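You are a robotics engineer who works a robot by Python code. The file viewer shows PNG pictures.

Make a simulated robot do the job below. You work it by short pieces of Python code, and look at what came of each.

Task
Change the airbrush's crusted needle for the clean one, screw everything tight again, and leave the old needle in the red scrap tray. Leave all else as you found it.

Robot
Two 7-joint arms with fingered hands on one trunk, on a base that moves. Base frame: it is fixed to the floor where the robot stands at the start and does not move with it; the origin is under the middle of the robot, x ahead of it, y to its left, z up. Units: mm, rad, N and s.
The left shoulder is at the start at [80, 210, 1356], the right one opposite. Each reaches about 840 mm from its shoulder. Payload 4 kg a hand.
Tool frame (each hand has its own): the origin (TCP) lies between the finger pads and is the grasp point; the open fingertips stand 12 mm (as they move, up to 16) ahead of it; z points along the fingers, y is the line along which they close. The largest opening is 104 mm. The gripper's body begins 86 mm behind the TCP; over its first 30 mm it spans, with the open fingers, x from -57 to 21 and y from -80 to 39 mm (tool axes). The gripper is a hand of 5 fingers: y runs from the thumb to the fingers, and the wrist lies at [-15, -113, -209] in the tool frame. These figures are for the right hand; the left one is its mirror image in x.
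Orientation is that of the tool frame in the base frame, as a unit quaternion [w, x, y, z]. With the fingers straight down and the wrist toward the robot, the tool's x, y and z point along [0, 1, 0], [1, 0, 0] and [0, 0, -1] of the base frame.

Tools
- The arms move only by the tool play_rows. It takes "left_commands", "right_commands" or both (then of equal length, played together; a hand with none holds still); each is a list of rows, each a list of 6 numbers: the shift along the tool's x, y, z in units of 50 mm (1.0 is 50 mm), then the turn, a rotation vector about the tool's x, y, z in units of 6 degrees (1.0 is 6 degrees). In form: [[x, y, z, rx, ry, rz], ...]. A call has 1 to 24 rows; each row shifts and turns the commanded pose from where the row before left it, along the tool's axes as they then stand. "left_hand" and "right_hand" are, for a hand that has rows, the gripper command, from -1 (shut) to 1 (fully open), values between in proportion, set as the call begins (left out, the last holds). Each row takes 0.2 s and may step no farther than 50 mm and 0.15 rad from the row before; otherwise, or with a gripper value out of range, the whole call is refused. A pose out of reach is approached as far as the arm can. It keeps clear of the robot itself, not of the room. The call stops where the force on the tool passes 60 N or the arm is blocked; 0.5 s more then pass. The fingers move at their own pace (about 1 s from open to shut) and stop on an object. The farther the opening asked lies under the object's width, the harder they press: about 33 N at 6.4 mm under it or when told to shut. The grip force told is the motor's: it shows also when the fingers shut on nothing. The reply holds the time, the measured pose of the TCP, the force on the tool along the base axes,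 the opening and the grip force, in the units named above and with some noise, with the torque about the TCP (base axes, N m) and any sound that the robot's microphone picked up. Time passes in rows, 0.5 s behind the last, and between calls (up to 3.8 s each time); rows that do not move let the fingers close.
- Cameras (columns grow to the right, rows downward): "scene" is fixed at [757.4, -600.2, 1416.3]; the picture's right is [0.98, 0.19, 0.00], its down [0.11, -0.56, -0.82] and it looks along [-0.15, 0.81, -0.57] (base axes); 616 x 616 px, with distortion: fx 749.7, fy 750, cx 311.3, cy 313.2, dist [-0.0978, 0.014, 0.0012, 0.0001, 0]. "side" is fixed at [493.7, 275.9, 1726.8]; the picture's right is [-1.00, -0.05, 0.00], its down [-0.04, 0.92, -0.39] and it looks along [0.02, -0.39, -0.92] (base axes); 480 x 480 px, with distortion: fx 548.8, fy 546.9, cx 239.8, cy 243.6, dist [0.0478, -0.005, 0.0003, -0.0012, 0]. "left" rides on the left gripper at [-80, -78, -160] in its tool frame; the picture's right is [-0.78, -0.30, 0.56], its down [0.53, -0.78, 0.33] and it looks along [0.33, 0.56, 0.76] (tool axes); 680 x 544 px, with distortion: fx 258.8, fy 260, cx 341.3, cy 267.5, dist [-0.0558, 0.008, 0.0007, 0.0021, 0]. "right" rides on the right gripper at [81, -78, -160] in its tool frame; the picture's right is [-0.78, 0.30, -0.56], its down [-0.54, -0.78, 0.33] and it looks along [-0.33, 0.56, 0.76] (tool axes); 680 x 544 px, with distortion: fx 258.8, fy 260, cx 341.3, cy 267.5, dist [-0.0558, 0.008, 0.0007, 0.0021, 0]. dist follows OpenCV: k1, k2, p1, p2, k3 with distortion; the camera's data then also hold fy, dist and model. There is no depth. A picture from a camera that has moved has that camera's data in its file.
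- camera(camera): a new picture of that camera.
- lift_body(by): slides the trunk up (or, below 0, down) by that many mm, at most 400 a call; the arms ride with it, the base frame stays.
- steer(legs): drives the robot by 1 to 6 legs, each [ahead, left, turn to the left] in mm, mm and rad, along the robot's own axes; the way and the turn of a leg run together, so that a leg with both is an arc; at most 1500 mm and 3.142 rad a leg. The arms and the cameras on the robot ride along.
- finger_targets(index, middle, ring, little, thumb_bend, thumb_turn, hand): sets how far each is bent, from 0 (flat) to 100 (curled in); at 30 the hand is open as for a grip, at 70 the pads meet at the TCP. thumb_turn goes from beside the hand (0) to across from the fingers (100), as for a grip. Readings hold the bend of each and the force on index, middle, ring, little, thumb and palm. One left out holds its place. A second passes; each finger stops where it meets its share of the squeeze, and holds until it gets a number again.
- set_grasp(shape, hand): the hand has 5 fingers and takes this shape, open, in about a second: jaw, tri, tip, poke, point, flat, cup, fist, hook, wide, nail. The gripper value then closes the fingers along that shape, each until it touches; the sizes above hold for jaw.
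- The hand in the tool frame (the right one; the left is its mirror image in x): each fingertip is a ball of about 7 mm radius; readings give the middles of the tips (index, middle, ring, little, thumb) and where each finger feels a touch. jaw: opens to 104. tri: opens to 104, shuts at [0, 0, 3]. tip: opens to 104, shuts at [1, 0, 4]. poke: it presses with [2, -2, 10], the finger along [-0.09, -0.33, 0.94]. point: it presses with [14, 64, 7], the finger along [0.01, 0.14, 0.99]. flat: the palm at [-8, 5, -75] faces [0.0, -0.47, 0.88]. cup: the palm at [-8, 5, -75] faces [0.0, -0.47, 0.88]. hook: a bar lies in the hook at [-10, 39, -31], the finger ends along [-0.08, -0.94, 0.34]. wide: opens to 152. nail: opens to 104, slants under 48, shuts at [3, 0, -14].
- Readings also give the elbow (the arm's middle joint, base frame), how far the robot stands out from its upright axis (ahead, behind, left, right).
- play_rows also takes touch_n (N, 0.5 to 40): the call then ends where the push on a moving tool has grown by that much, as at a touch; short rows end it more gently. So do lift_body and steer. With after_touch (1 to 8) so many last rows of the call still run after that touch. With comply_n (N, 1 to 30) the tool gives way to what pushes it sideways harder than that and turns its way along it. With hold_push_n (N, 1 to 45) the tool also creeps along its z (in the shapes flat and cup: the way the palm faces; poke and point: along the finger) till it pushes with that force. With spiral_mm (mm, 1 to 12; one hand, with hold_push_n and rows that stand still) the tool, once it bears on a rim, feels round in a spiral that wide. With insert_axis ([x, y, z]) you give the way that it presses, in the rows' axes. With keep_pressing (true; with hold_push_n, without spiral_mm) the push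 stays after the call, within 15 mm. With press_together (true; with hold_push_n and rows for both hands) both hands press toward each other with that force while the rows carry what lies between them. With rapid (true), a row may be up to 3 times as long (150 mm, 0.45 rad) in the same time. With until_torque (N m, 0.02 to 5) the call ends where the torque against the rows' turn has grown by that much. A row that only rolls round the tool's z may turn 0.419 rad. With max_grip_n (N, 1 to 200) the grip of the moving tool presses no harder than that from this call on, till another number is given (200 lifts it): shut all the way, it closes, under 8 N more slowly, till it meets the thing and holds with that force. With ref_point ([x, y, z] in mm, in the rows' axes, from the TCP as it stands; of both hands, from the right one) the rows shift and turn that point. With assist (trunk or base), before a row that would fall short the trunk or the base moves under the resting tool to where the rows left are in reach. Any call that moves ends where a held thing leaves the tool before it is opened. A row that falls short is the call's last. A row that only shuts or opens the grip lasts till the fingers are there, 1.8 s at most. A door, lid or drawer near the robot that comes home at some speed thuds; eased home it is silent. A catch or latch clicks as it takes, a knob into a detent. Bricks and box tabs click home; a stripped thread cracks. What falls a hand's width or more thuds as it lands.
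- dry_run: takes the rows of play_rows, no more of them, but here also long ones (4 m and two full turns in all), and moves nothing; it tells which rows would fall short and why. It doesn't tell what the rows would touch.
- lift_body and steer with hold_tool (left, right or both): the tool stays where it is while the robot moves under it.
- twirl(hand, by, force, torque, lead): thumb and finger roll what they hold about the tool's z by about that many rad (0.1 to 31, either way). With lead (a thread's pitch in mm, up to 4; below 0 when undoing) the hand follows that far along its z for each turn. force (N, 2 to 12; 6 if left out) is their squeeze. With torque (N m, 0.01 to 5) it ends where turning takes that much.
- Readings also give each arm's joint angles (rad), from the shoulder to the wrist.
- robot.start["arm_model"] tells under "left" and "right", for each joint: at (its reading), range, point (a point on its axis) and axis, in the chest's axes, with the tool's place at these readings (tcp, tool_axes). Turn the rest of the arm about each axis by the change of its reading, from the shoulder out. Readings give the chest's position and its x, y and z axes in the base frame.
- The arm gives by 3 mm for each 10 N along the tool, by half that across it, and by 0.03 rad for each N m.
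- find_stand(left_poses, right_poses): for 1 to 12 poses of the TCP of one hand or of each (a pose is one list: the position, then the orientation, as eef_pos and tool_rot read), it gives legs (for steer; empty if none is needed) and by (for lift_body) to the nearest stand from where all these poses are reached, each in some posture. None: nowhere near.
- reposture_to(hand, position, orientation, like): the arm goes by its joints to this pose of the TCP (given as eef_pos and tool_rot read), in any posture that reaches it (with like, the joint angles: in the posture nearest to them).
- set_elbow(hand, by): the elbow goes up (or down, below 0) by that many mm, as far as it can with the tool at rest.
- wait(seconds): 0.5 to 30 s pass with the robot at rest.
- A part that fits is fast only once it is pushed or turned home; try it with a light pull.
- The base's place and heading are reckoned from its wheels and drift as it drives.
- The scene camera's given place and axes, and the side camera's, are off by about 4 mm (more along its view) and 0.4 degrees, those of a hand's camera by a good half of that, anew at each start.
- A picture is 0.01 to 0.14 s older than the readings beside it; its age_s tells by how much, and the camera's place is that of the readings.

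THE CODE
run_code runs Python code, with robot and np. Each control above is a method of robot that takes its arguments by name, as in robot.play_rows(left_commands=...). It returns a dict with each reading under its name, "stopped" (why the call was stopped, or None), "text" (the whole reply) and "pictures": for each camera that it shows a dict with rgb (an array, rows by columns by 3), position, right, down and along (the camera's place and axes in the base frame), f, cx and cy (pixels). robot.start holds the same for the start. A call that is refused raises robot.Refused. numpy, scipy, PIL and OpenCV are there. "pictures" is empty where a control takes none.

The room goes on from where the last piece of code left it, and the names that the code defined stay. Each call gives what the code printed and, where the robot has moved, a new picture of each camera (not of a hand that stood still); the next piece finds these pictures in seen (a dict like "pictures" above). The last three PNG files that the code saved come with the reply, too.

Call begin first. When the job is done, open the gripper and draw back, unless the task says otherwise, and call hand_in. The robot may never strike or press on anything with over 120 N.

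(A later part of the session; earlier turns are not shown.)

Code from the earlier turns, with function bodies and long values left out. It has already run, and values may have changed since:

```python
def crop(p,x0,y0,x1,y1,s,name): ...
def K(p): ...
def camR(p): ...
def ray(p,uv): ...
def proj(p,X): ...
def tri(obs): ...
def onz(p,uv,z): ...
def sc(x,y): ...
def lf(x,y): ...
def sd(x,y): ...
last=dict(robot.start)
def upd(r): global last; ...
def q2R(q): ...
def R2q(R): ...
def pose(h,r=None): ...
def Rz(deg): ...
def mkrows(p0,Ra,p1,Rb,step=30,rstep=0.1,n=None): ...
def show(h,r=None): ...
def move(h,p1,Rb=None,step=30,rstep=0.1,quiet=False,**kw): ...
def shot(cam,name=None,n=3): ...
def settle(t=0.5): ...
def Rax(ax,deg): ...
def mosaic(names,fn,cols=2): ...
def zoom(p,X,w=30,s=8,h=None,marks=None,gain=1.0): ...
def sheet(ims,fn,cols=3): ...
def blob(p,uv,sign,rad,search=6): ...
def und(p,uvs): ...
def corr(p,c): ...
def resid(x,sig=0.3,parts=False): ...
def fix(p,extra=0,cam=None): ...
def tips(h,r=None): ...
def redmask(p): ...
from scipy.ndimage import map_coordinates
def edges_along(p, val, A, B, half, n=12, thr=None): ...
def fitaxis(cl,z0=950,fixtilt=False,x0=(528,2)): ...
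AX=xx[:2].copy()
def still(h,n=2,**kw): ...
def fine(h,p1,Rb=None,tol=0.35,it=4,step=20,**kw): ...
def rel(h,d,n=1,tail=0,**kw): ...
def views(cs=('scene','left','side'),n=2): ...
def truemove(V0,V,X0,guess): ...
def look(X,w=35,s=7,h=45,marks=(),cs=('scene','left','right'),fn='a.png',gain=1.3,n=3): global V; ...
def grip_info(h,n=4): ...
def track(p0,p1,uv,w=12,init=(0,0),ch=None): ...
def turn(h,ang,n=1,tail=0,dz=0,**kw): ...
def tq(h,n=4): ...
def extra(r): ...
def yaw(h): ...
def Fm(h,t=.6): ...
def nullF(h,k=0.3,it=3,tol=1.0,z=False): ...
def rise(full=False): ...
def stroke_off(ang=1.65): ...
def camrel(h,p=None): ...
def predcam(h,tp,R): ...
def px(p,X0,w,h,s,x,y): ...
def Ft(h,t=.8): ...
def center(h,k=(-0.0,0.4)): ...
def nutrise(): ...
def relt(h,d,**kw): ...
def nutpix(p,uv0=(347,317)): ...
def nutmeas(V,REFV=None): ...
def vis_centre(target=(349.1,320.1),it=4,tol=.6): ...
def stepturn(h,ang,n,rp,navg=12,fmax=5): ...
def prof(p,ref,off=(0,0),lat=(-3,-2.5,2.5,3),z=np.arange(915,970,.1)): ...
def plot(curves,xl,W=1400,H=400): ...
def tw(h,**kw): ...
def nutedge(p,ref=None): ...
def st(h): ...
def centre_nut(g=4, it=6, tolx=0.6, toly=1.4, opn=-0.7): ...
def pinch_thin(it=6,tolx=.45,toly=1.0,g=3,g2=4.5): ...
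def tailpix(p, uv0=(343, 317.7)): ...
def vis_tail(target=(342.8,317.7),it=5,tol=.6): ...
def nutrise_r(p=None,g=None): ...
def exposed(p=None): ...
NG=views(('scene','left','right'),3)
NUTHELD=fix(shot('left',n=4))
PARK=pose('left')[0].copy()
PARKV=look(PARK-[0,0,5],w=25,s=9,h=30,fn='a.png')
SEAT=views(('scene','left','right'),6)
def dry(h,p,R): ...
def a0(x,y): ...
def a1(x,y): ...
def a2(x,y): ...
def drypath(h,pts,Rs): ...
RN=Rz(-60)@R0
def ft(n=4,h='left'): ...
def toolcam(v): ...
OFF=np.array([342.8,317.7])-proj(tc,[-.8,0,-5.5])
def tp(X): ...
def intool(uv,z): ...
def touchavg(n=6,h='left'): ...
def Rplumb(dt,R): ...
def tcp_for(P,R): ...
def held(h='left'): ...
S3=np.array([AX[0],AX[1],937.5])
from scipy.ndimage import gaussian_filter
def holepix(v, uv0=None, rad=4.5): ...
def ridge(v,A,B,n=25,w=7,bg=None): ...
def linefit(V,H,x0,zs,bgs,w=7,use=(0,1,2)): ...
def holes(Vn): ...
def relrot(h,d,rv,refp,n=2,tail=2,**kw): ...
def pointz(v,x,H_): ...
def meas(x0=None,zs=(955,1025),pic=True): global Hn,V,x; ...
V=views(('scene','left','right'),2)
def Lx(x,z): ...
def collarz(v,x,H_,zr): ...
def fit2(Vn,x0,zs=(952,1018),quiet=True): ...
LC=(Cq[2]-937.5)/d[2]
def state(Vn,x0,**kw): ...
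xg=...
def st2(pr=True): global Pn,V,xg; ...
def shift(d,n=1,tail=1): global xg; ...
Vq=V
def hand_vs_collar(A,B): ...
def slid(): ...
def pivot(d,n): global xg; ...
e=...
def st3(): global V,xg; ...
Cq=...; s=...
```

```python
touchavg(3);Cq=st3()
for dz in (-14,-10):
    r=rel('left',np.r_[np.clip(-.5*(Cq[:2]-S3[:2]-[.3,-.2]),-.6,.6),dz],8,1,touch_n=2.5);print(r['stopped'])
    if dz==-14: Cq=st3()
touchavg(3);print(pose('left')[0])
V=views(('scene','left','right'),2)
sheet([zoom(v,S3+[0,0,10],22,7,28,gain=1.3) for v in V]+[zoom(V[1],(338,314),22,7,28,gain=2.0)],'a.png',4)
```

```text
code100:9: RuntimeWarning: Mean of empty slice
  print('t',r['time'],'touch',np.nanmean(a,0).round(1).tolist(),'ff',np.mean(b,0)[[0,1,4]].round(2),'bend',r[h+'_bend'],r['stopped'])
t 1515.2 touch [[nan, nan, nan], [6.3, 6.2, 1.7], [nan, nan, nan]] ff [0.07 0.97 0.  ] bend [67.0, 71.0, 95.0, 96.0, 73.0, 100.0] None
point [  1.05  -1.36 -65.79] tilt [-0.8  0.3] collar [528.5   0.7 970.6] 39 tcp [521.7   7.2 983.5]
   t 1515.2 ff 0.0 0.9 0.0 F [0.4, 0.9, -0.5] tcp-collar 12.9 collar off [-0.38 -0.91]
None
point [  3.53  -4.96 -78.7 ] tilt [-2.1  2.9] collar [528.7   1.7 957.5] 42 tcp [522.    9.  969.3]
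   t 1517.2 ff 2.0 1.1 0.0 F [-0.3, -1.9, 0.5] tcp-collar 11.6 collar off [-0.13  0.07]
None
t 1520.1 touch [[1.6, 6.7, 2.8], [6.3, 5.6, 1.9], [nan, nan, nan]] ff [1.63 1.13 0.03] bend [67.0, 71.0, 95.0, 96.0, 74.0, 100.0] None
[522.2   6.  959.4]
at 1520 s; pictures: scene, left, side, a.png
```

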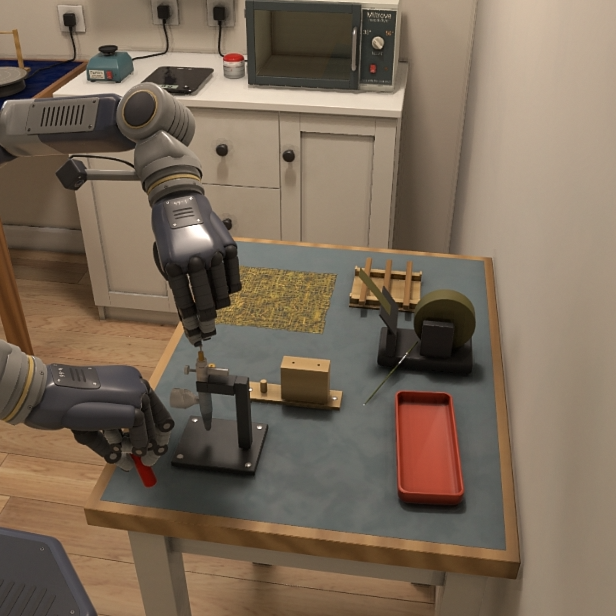

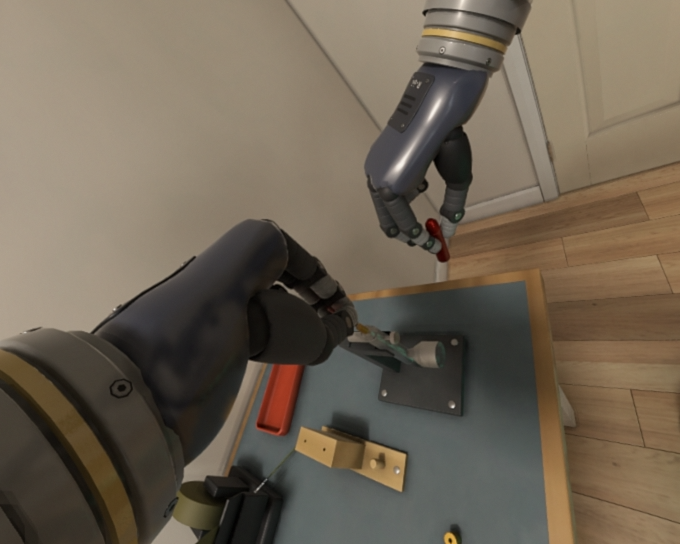

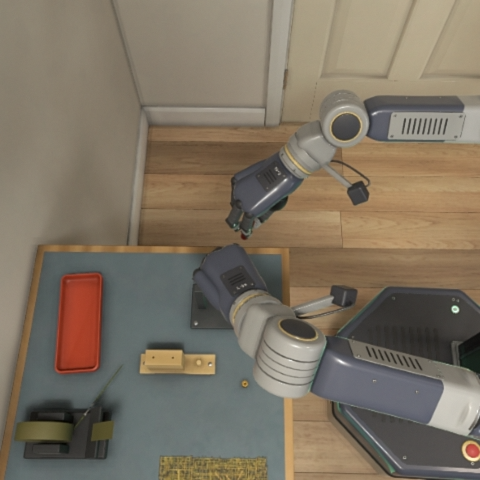

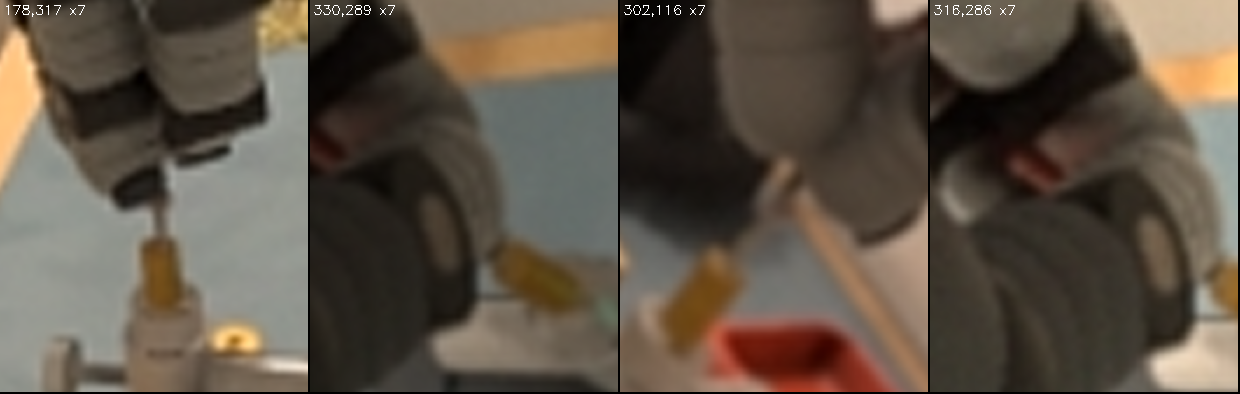

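```python
print(Fm('left',1))
r=rel('left',[0,0,-8],8,2,touch_n=2.0);print(r['stopped'],Fm('left',1));touchavg(3);print(pose('left')[0])
V=views(('scene','left','right'),2);Va=V
r=upd(robot.finger_targets(index=61,middle=64,thumb_bend=61,hand='left'));settle(2.5);ft(2);print(Fm('left',1))
V=views(('scene','left','right'),2)
sheet([zoom(v,S3+[0,0,10],22,7,28,gain=1.5) for v in Va+V],'a.png',3)
```

```text
[ 0.02  0.06 -0.32]
None [-0.1  -1.22  0.7 ]
t 1525.7 touch [[2.4, 7.0, 1.9], [6.1, 5.7, 2.1], [nan, nan, nan]] ff [2.17 1.2  0.07] bend [66.0, 71.0, 95.0, 96.0, 74.0, 100.0] None
[522.6   6.6 950.9]
t 1530.1 tips [[-6.4, 19.3, 4.1], [12.2, 14.5, 3.6], [1.4, -20.0, 2.3]] bend [61.0, 64.0, 95.0, 96.0, 62.0, 100.0] ff [0. 0. 0.] touch None
[ 0.04 -0.01  0.  ]
at 1531 s; pictures: scene, left, side, a.png
```

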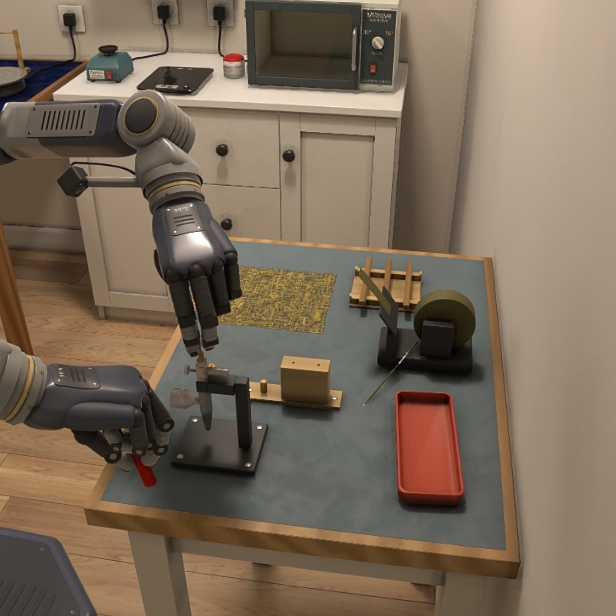

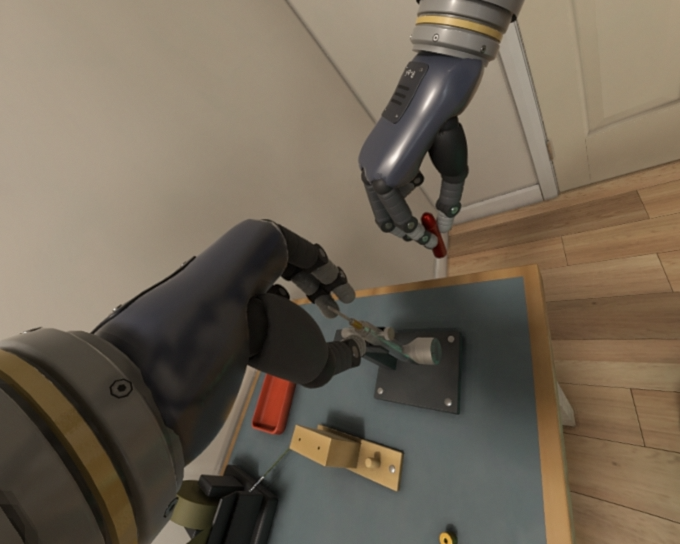

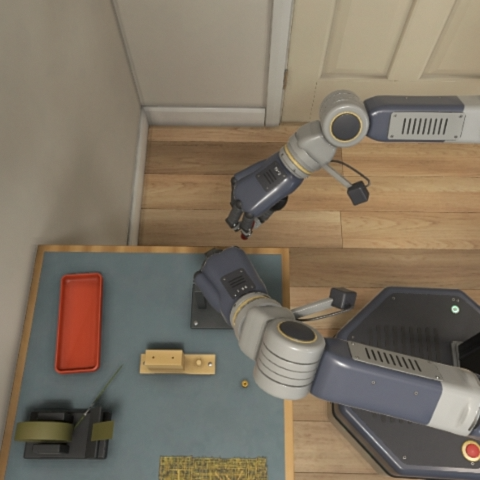

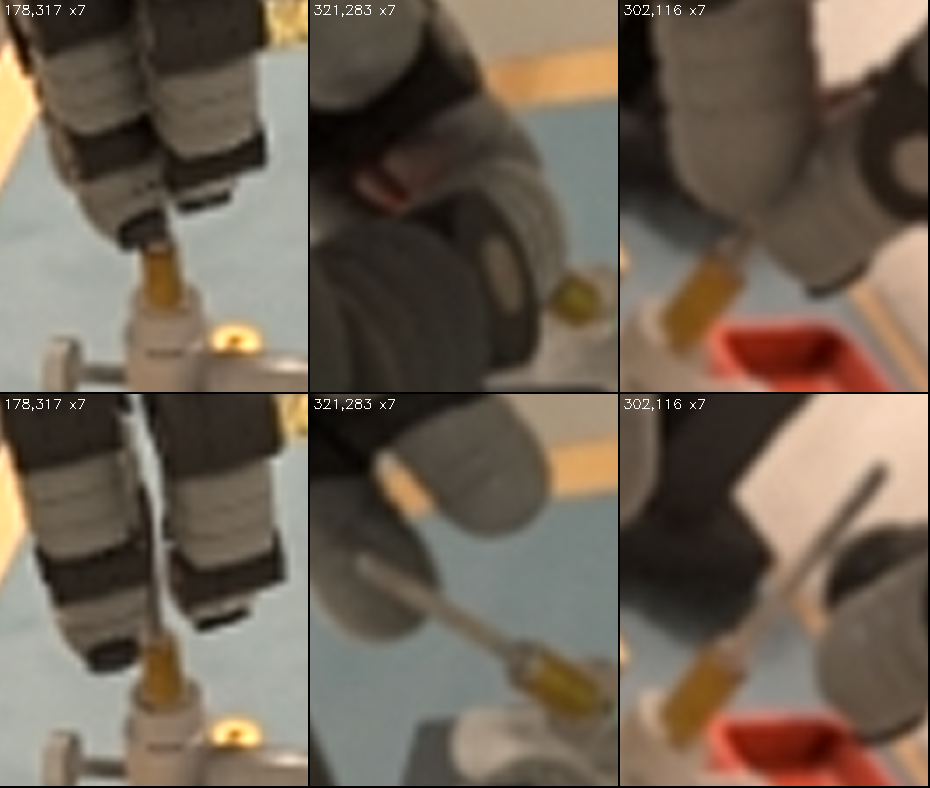

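```python
r=rel('left',[0,0,45],10,1,touch_n=2.5);show('left')
move('left',SEAT[0]['poseL'][0],SEAT[0]['poseL'][1],step=20,rstep=.06);settle(.5)
V=views(('scene','left','right'),3);SEAT2=V
sheet([zoom(v,[AX[0],AX[1],942],22,8,26,gain=1.3) for v in SEAT+V],'a.png',3)
```

```text
left t 1533.5 pos [522.5   7.1 995.7] rot [ -5.7  -15.07 -59.67] F [-0.1, -0.6, -0.6] open 24.1 grip 0.2 stopped None
left t 1535.6 pos [ 523.3  147.3 1009.5] rot [ -0.34   0.34 -59.73] F [0.6, -0.2, -0.4] open 24.1 grip 0.0 stopped None
at 1536 s; pictures: scene, left, side, a.png
```

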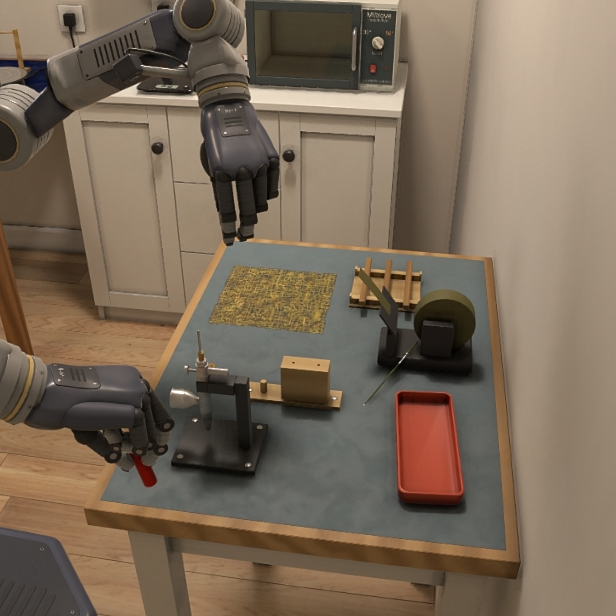

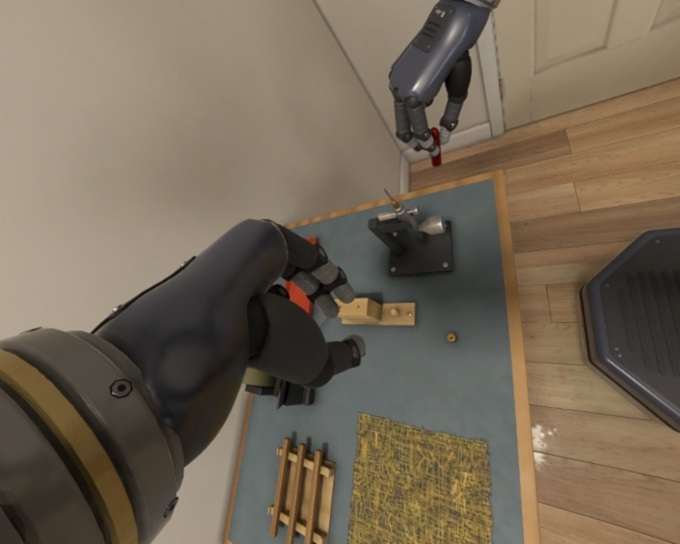

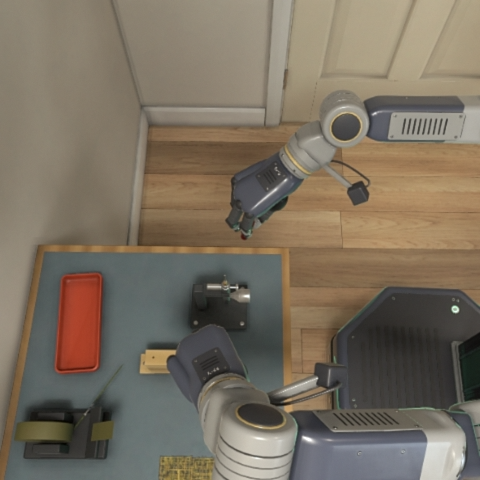

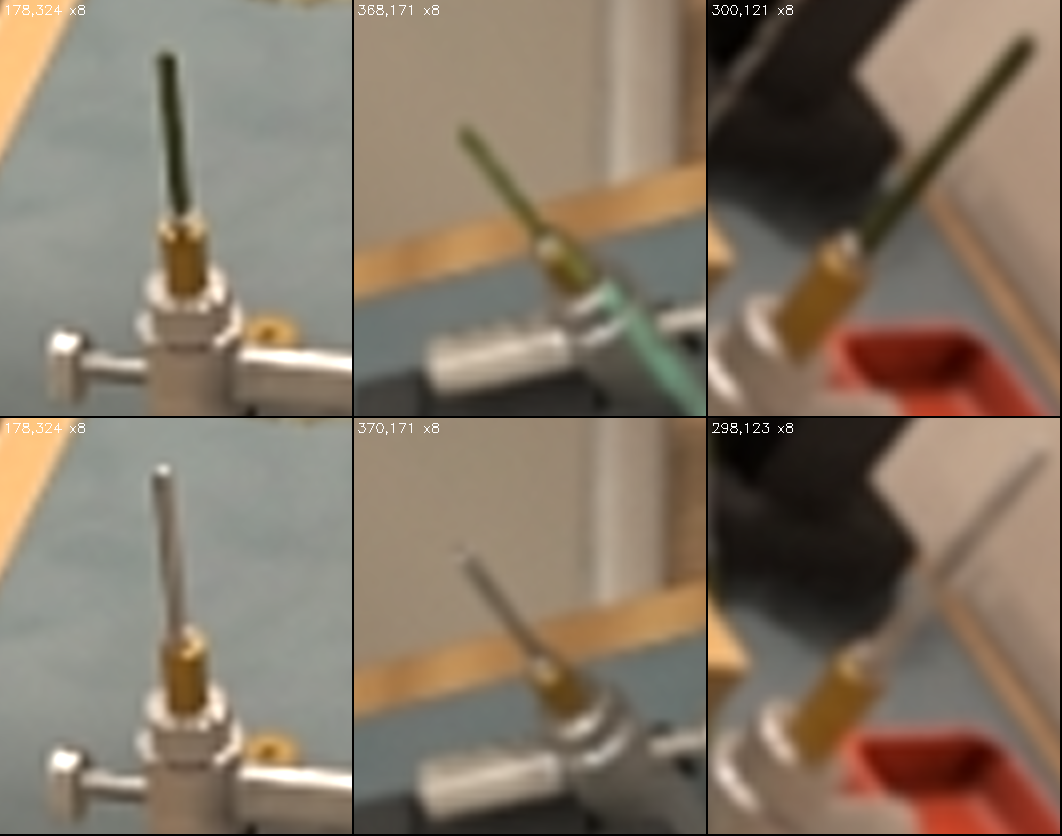

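```python
still('left',4,left_hand=-0.55,max_grip_n=200);print(last['left_shape'])
if last['left_shape']!='tip': upd(robot.set_grasp(shape='tip',hand='left'));still('left',6,left_hand=-0.55)
print(PARK,type(PARKV),[(v['cam'],v['poseL'][0],v['read']['left_opening']) for v in PARKV])
print(type(NUTHELD),type(NG))
try:
    for nm,o in (('NUTHELD',NUTHELD),('NG',NG)):
        vv=o if isinstance(o,list) else [o]
        for v in vv:
            if v['cam']=='left': print(nm,v['poseL'][0],nutpix(v),v['read'].get('left_touch'),v['read']['left_finger forces'],v['read']['left_opening'])
except Exception as ex: print(ex)
move('left',[492.8,133.3,900],RN,step=25)
move('left',[492.8,133.3,826],RN,step=15);settle(.5)
V=look([492.8,133.3,808],24,7,28)
print(nutpix(V[1],proj(V[1],[492.8,133.3,808])+OFF),tp([-.8,0,pose('left')[0][2]-808]))
```

```text
tip
[492.8 134.  813.8] <class 'list'> [('scene', array([492.8, 133.2, 811.1]), 18.6), ('left', array([492.8, 133.2, 811.1]), 18.6), ('right', array([492.8, 133.2, 811.1]), 18.6)]
<class 'dict'> <class 'list'>
NUTHELD [529.9   1.6 986.4] [349.957 318.134] [[-0.9, 4.0, 5.1], None, None, None, [0.1, -4.5, 4.0]] [4.9, 0.0, 0.0, 0.0, 4.8, 0.1] 0.2
NG [528.9   3.1 945.8] [351.06  318.727] [[-1.1, 4.5, 3.1], None, None, None, [-0.1, -4.8, 3.8]] [4.5, 0.0, 0.0, 0.1, 5.2, 0.0] 1.3
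left t 1538.8 pos [490.2 132.  899.2] rot [ -0.08   0.08 -59.73] F [0.6, -0.1, -0.3] open 23.8 grip 0.0 stopped None
left t 1540.2 pos [496.1 137.8 827.8] rot [  0.17   0.   -60.45] F [0.2, -1.3, -0.3] open 23.8 grip 0.1 stopped None
[361.603 319.247] [361.03  324.258]
at 1541 s; pictures: scene, left, side, a.png
```

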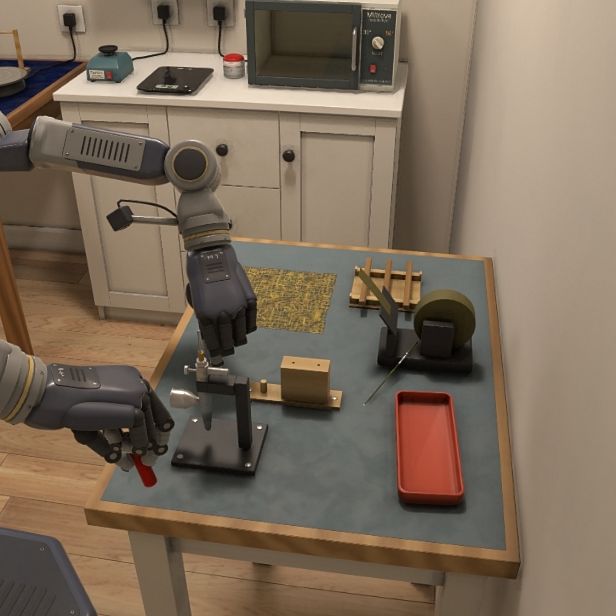

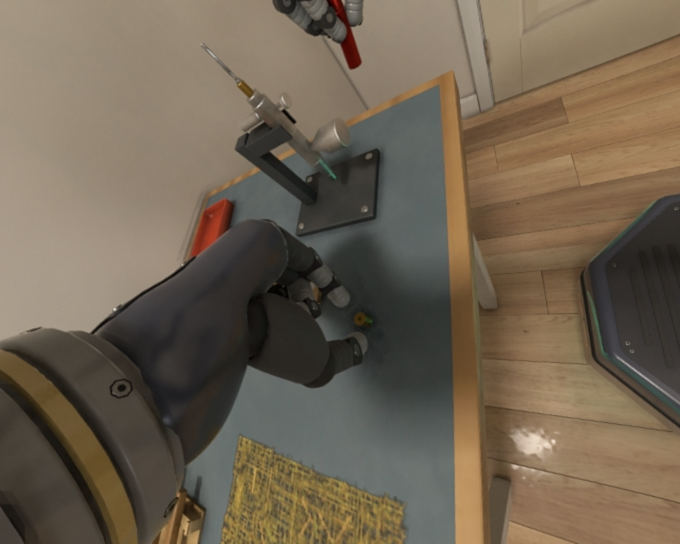

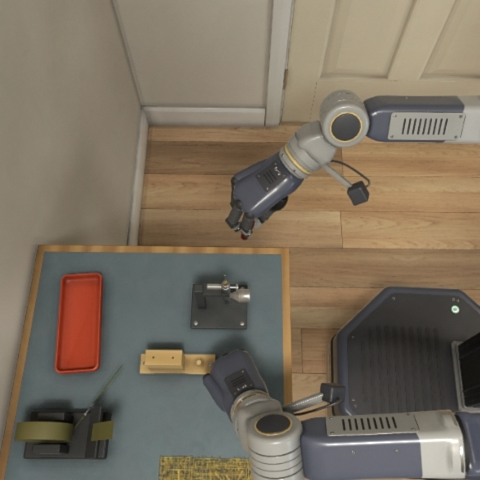

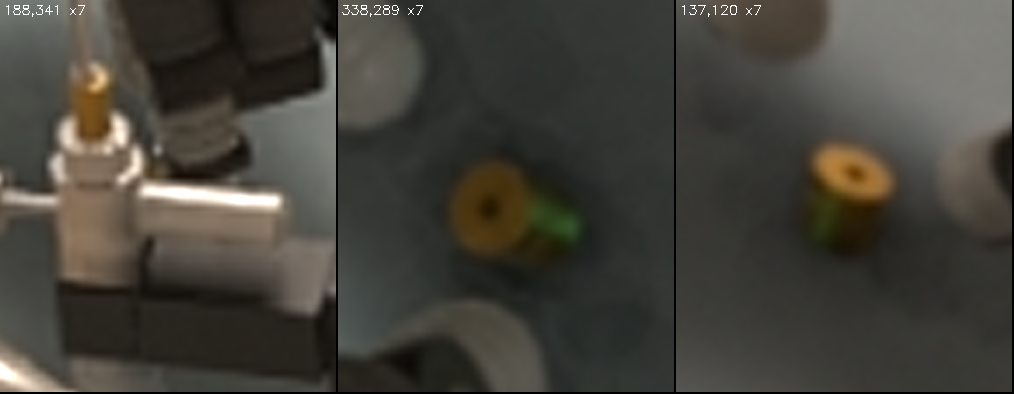

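```python
def darkdot(v,uv0,rad=2.5,s1=.8,s2=2.2):
    f=v['rgbf'];g=f[...,0]+f[...,1];t=np.arange(-rad,rad+.01,.05);xx,yy=np.meshgrid(uv0[0]+t,uv0[1]+t)
    x0,y0=int(uv0[0])-20,int(uv0[1])-20;g=g[y0:y0+41,x0:x0+41]
    a=map_coordinates(gaussian_filter(g,s1)-gaussian_filter(g,s2),[yy-y0,xx-x0],order=3);i=np.unravel_index(a.argmin(),a.shape);return np.array([xx[i],yy[i]])
u1=darkdot(V[1],(359.3,318.3));ur=darkdot(V[2],(162,144.2),1.5);print(u1,ur)
Vn1=V
rel('left',[-3.3,-4.5,-7],3,2)
V=views(('scene','left','right'),3)
sheet([zoom(v,(350,320),16,10,16,gain=2) for v in (PARKV[1],NUTHELD,NG[1],V[1])],'a.png',4)
print(pose('left')[0])
for zt in (812,813,814,815): print(zt,intool(u1,Vn1[1]['poseL'][0][2]-zt), Vn1[1]['poseL'][0]+Vn1[1]['poseL'][1]@intool(u1,Vn1[1]['poseL'][0][2]-zt))
```

```text
[359.2  318.35] [162.1  144.25]
[490.8 131.8 818.5]
812 [-2.9  3.3 16.1] [495.027 133.438 811.988]
813 [-3.3  2.8 15.1] [494.431 133.674 812.988]
814 [-3.8  2.3 14.1] [493.748 133.86  813.987]
815 [-4.2  1.9 13.1] [493.202 134.008 814.987]
at 1542 s; pictures: scene, left, side, a.png
```

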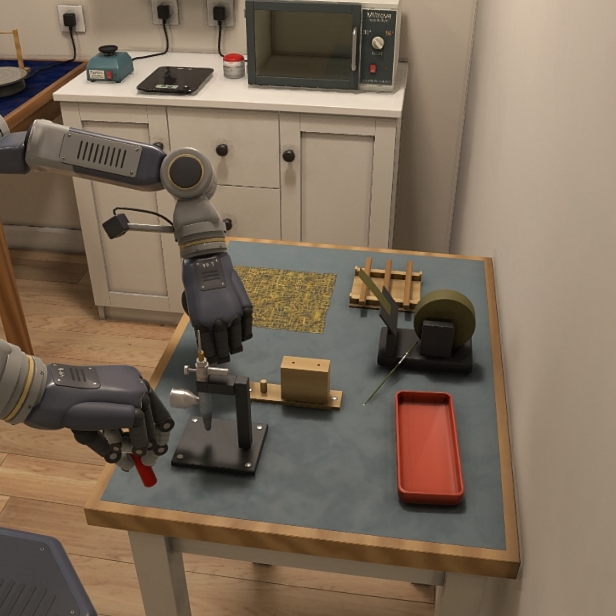

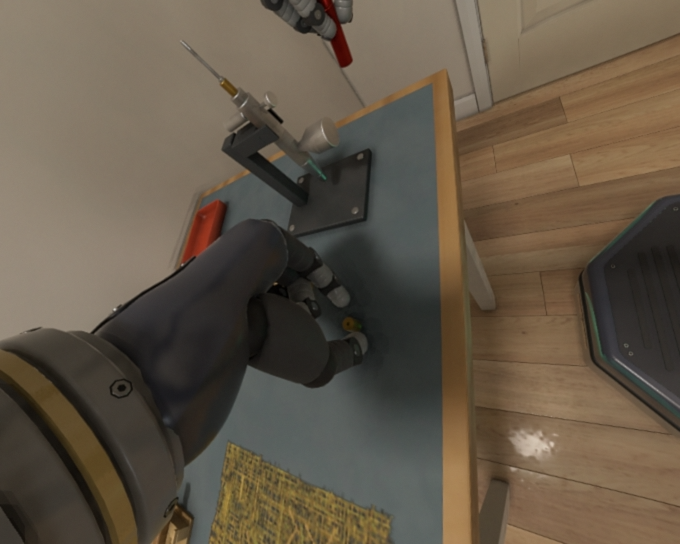

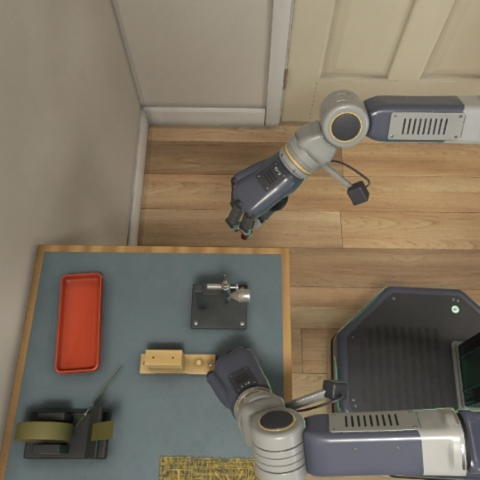

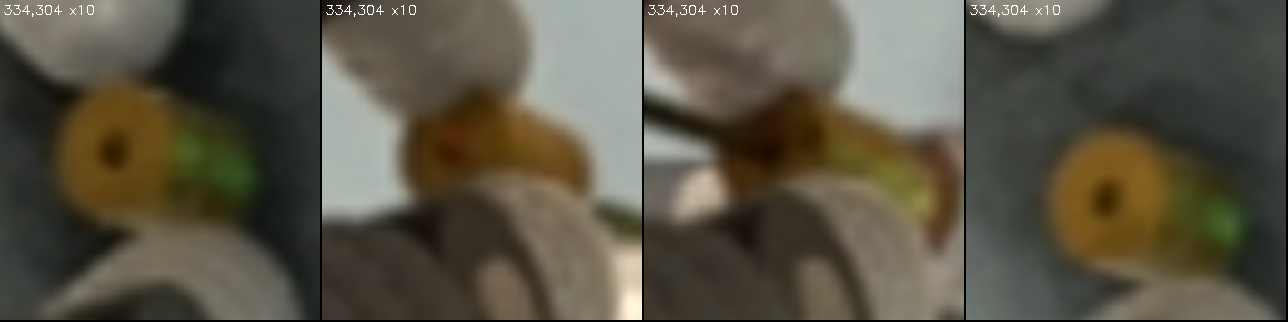

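```python
def zavg(h='left',n=3): return np.mean([still(h,1)[h+'_eef_pos'] for i in range(n)],0)
u=darkdot(V[1],(347.7,323.5));X=intool(u,818.5-813.7);print(u,X)
relt('left',(X[0]+.6,X[1],3),n=2,tail=2)
ug=tp([-.6,0,1.8])
for i in range(5):
    p=zavg();v=fix(shot('left',n=2));u=darkdot(v,tp([-.6,0,p[2]-813.7]),3.5);X=intool(u,p[2]-813.7);print(p,u,X,last['left_contact_force'])
    if abs(X[0]+.6)<.5 and abs(X[1])<.8 and abs(p[2]-812.3)<.7: break
    r=relt('left',(.7*(X[0]+.6),.7*X[1],.85*(p[2]-812.3)),n=2,tail=2,touch_n=3)
    if r['stopped']: print(r['stopped'])
print(Fm('left',1))
sheet([zoom(v,(350,320),20,10,20,gain=2,marks=[u])],'a.png',1)
```

```text
[347.6 323.5] [ 2.4 -0.8  4.8]
[493.733 134.1   817.9  ] [349.483 320.173] [-0.3  0.4  4.2] [-0.1, 0.2, -0.2]
[494.033 134.6   812.567] [346.763 318.248] [-1.4  0.2 -1.1] [-0.3, -0.2, 0.5]
[493.233 133.9   812.2  ] [345.984 318.148] [-1.   0.4 -1.5] [-0.6, 0.1, 0.3]
[0.16 0.24 0.42]
at 1549 s; pictures: scene, left, side, a.png
```

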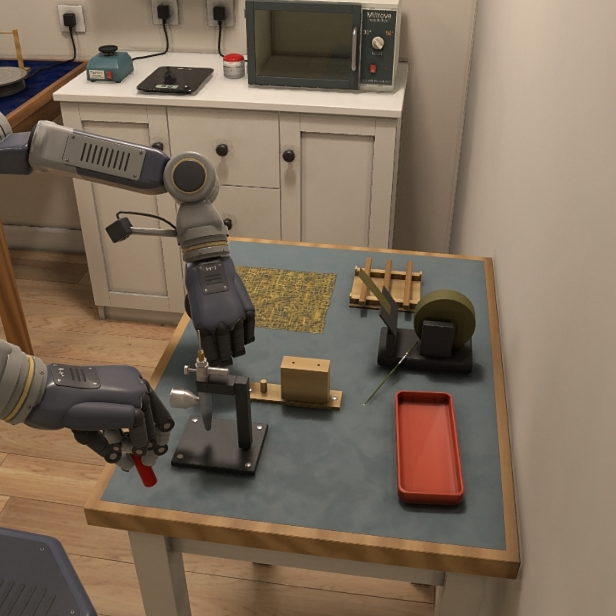

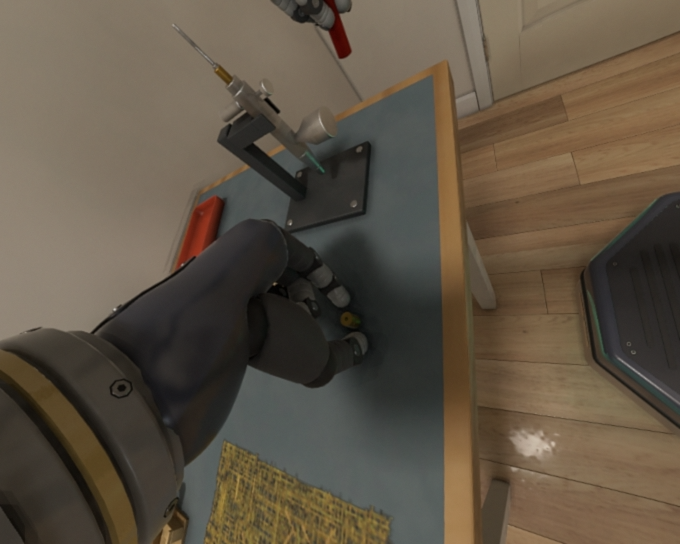

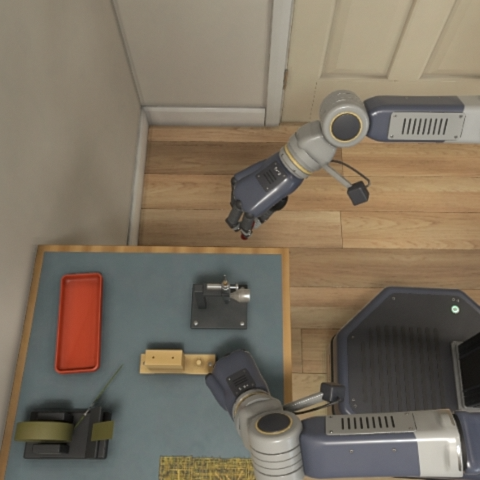

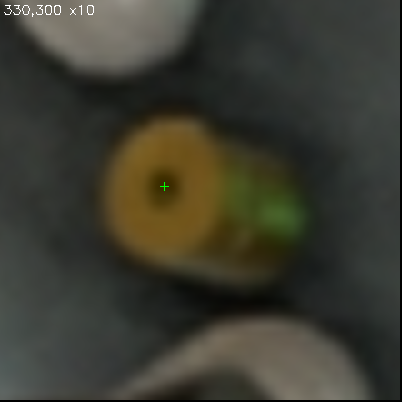

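```python
still('left',6,left_hand=-0.72,max_grip_n=3)
still('left',10,left_hand=-1,max_grip_n=4);touchavg(4)
v0=views(('left','right'),3)
rel('left',[0,0,8],4,2);touchavg(4)
v1=views(('left','right'),3)
settle(5);touchavg(4)
v2=views(('left','right'),3)
print([darkdot(v[0],(346,318.5)) for v in (v0,v1,v2)],last['left_fingertips'],last['left_opening'])
sheet([zoom(v[0],(350,320),18,9,18,gain=2) for v in (v0,v1,v2)]+[zoom(v[1],v[1]['poseL'][0]-[0,0,5],18,9,18,gain=1.6) for v in (v0,v1,v2)],'a.png',3)
```

```text
t 1554.8 touch [[-1.1, 4.7, 6.1], [nan, nan, nan], [-1.1, -5.0, 3.2]] ff [6.25 0.05 5.12] bend [67.0, 98.0, 100.0, 100.0, 69.0, 100.0] None
t 1557.3 touch [[-1.4, 3.8, 4.0], [nan, nan, nan], [-1.2, -4.8, 3.8]] ff [4.97 0.05 5.  ] bend [67.0, 98.0, 100.0, 100.0, 69.0, 100.0] None
t 1563.5 touch [[-0.8, 4.1, 5.1], [nan, nan, nan], [-0.1, -5.1, 3.8]] ff [4.9 0.  4.9] bend [66.0, 98.0, 100.0, 100.0, 69.0, 100.0] None
[array([346.6, 319.2]), array([343.75, 317.05]), array([346.75, 319.2 ])] [[-1.1, 9.1, 5.2], [8.4, -3.3, -55.4], [25.0, -5.7, -63.4], [37.6, -6.5, -67.4], [0.6, -10.5, 3.1]] 0.6
at 1564 s; pictures: scene, left, side, a.png
```

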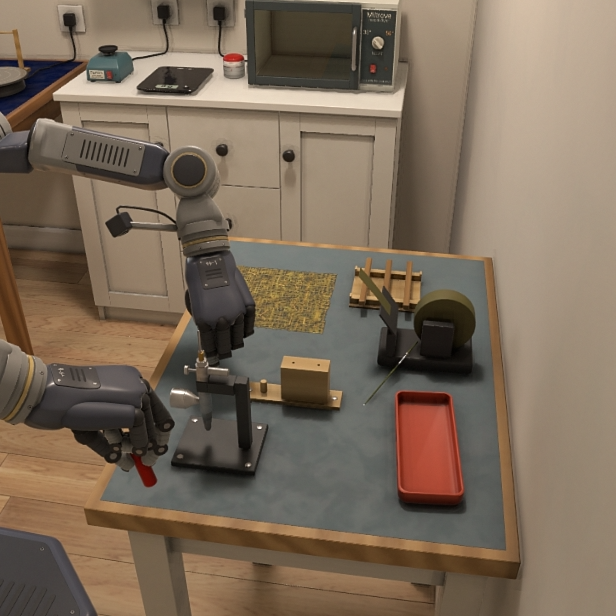

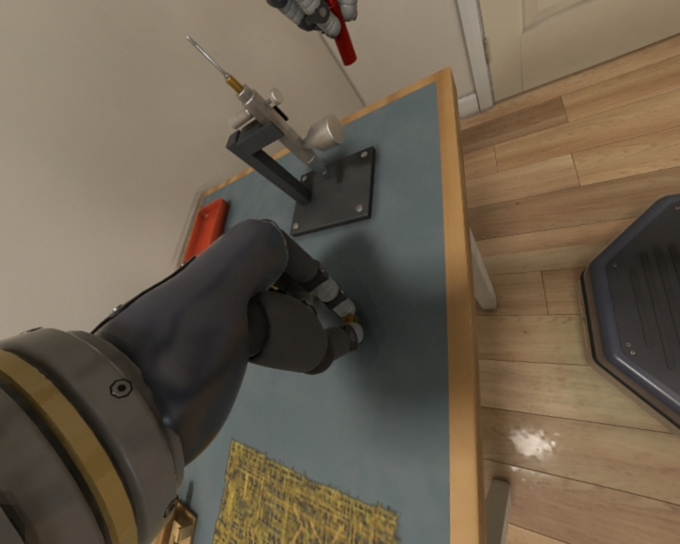

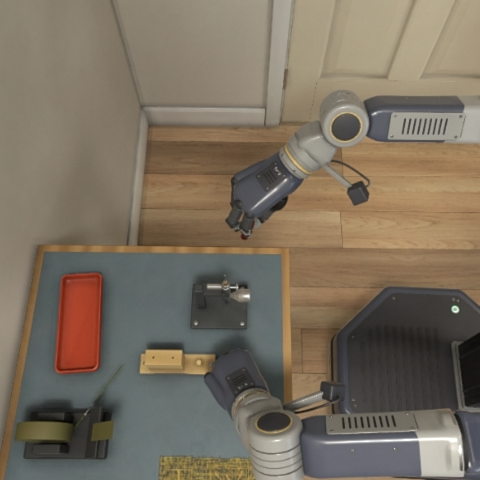

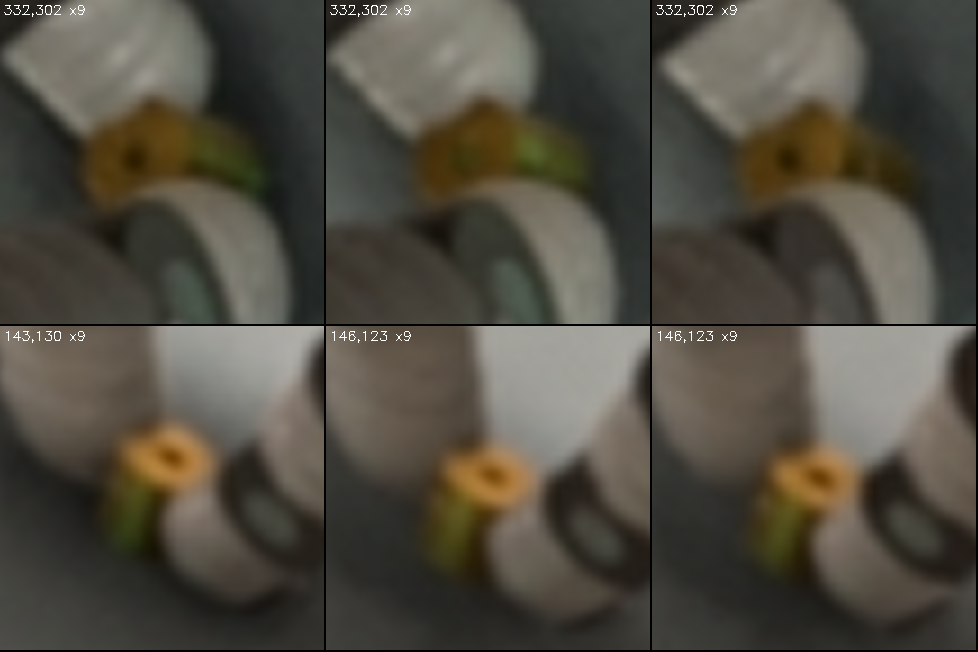

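```python
NH0=v2
move('left',[493,133,900],RN,step=12);touchavg(2)
move('left',[505,100,995],RN,step=12);touchavg(2)
move('left',[529.8,2.6,988],RN,step=10);settle(.5);touchavg(3)
V=look([AX[0],AX[1],970],22,8,28,gain=1.5);print(pose('left')[0])
```

```text
left t 1565.3 pos [492.1 131.3 902.2] rot [ -0.17   0.34 -59.73] F [-0.4, 0.3, 0.4] open 0.6 grip 4.2 stopped None
t 1566.0 touch [[-0.2, 3.4, 4.9], [nan, nan, nan], [-0.0, -4.9, 4.2]] ff [5.1 0.  5. ] bend [66.0, 98.0, 100.0, 100.0, 69.0, 100.0] None
left t 1568.3 pos [503.1 102.1 993.4] rot [ -0.25  -0.25 -60.09] F [0.0, 0.0, 0.1] open 1.9 grip 4.0 stopped None
t 1568.9 touch [[-1.0, 2.4, 3.9], [nan, nan, nan], [-0.2, -5.9, 4.0]] ff [4.9  0.1  4.95] bend [67.0, 98.0, 100.0, 100.0, 68.0, 100.0] None
left t 1571.7 pos [530.6   2.9 987.1] rot [  0.08  -0.42 -59.62] F [0.3, 0.8, 0.1] open 1.8 grip 3.8 stopped None
t 1573.1 touch [[-1.2, 3.3, 4.3], [nan, nan, nan], [0.1, -6.0, 3.4]] ff [4.93 0.   4.93] bend [67.0, 98.0, 100.0, 100.0, 68.0, 100.0] None
[530.8   2.6 987.5]
at 1573 s; pictures: scene, left, side, a.png
```

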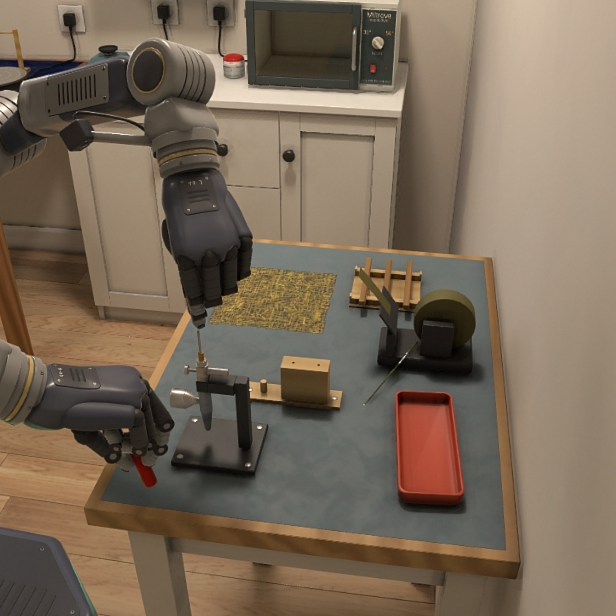

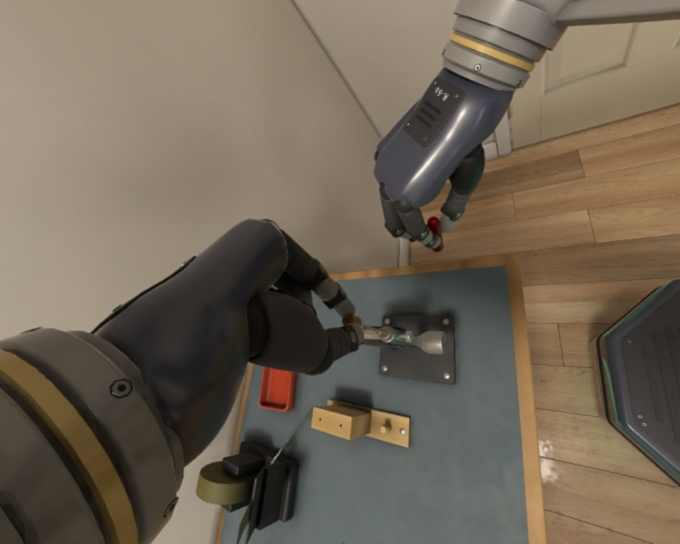

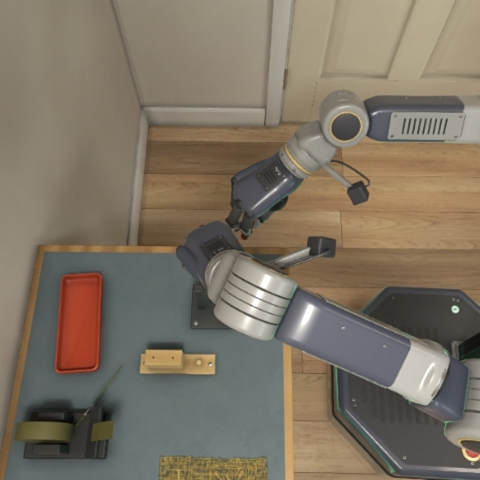

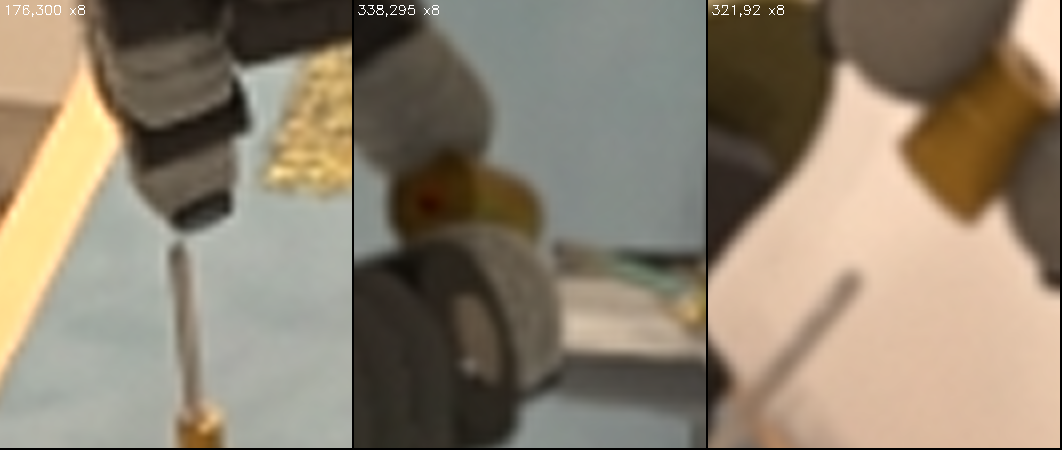

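```python
N1=V
r=rel('left',[-1.6,-.1,-5],3,1)
r=rel('left',[0,0,-8],6,2,touch_n=1.8);print(r['stopped'],pose('left')[0],Fm('left',1))
V=views(('scene','left','right'),3)
sheet([zoom(V[1],(358,324),24,11,18,gain=1.8),zoom(V[2],[AX[0],AX[1],962],24,11,24,gain=1.3)],'a.png',2)
```

```text
None [529.9   1.4 974.9] [-0.17  0.11 -0.08]
at 1577 s; pictures: scene, left, side, a.png
```

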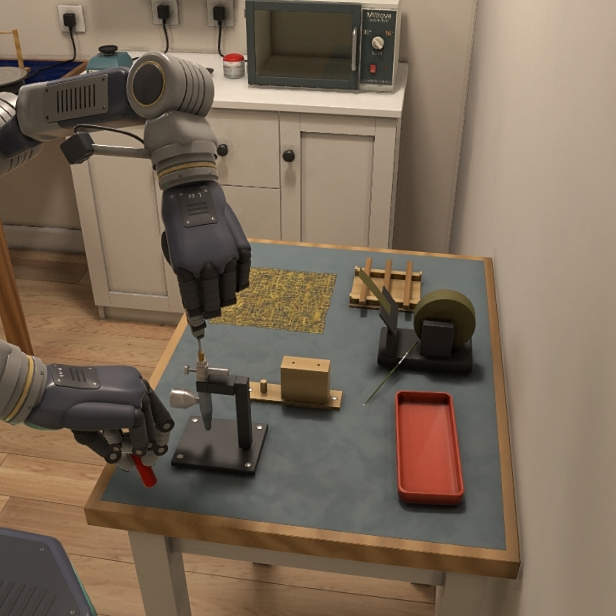

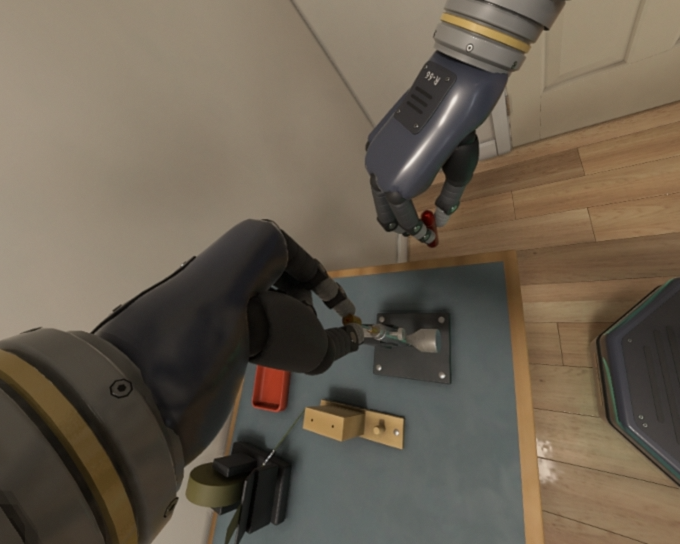

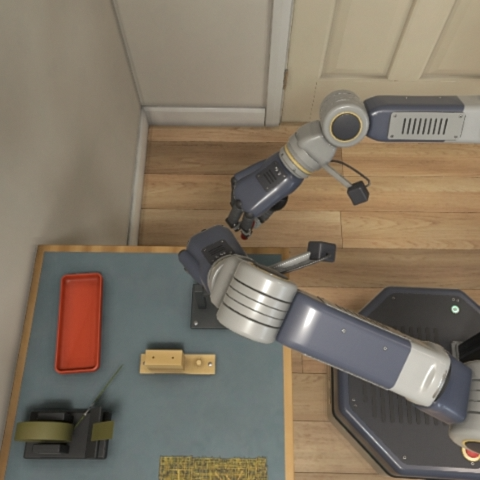

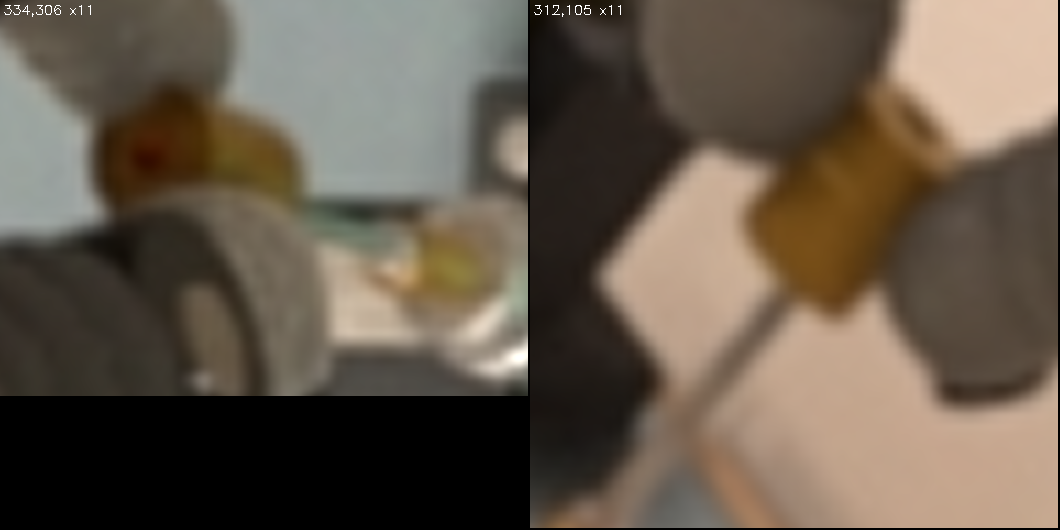

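```python
relt('left',(0,.6,2),n=1,tail=1)
for i in range(8):
    rel('left',[0,0,-1],1,0);f=Ft('left',1.0);print(pose('left')[0],f.round(2),last['left_finger forces'][0],last['left_finger forces'][4])
    if f[2]<-0.9: break
V=views(('scene','left','right'),3)
sheet([zoom(V[1],(358,324),24,11,18,gain=1.8),zoom(V[2],[AX[0],AX[1],960],24,11,24,gain=1.3)],'a.png',2)
```

```text
[528.7   1.4 971.1] [-0.14  0.09 -0.03] 4.9 4.9
[528.7   1.4 971.1] [ 0.22 -0.19 -0.36] 4.5 4.5
[529.3   0.3 969.6] [ 0.21 -0.19 -0.  ] 4.5 4.5
[530.9  -0.3 968.8] [-0.1  -0.15 -0.59] 5.3 5.4
[529.7   0.6 967.7] [-0.26 -0.21 -1.46] 5.0 5.0
at 1585 s; pictures: scene, left, side, a.png
```

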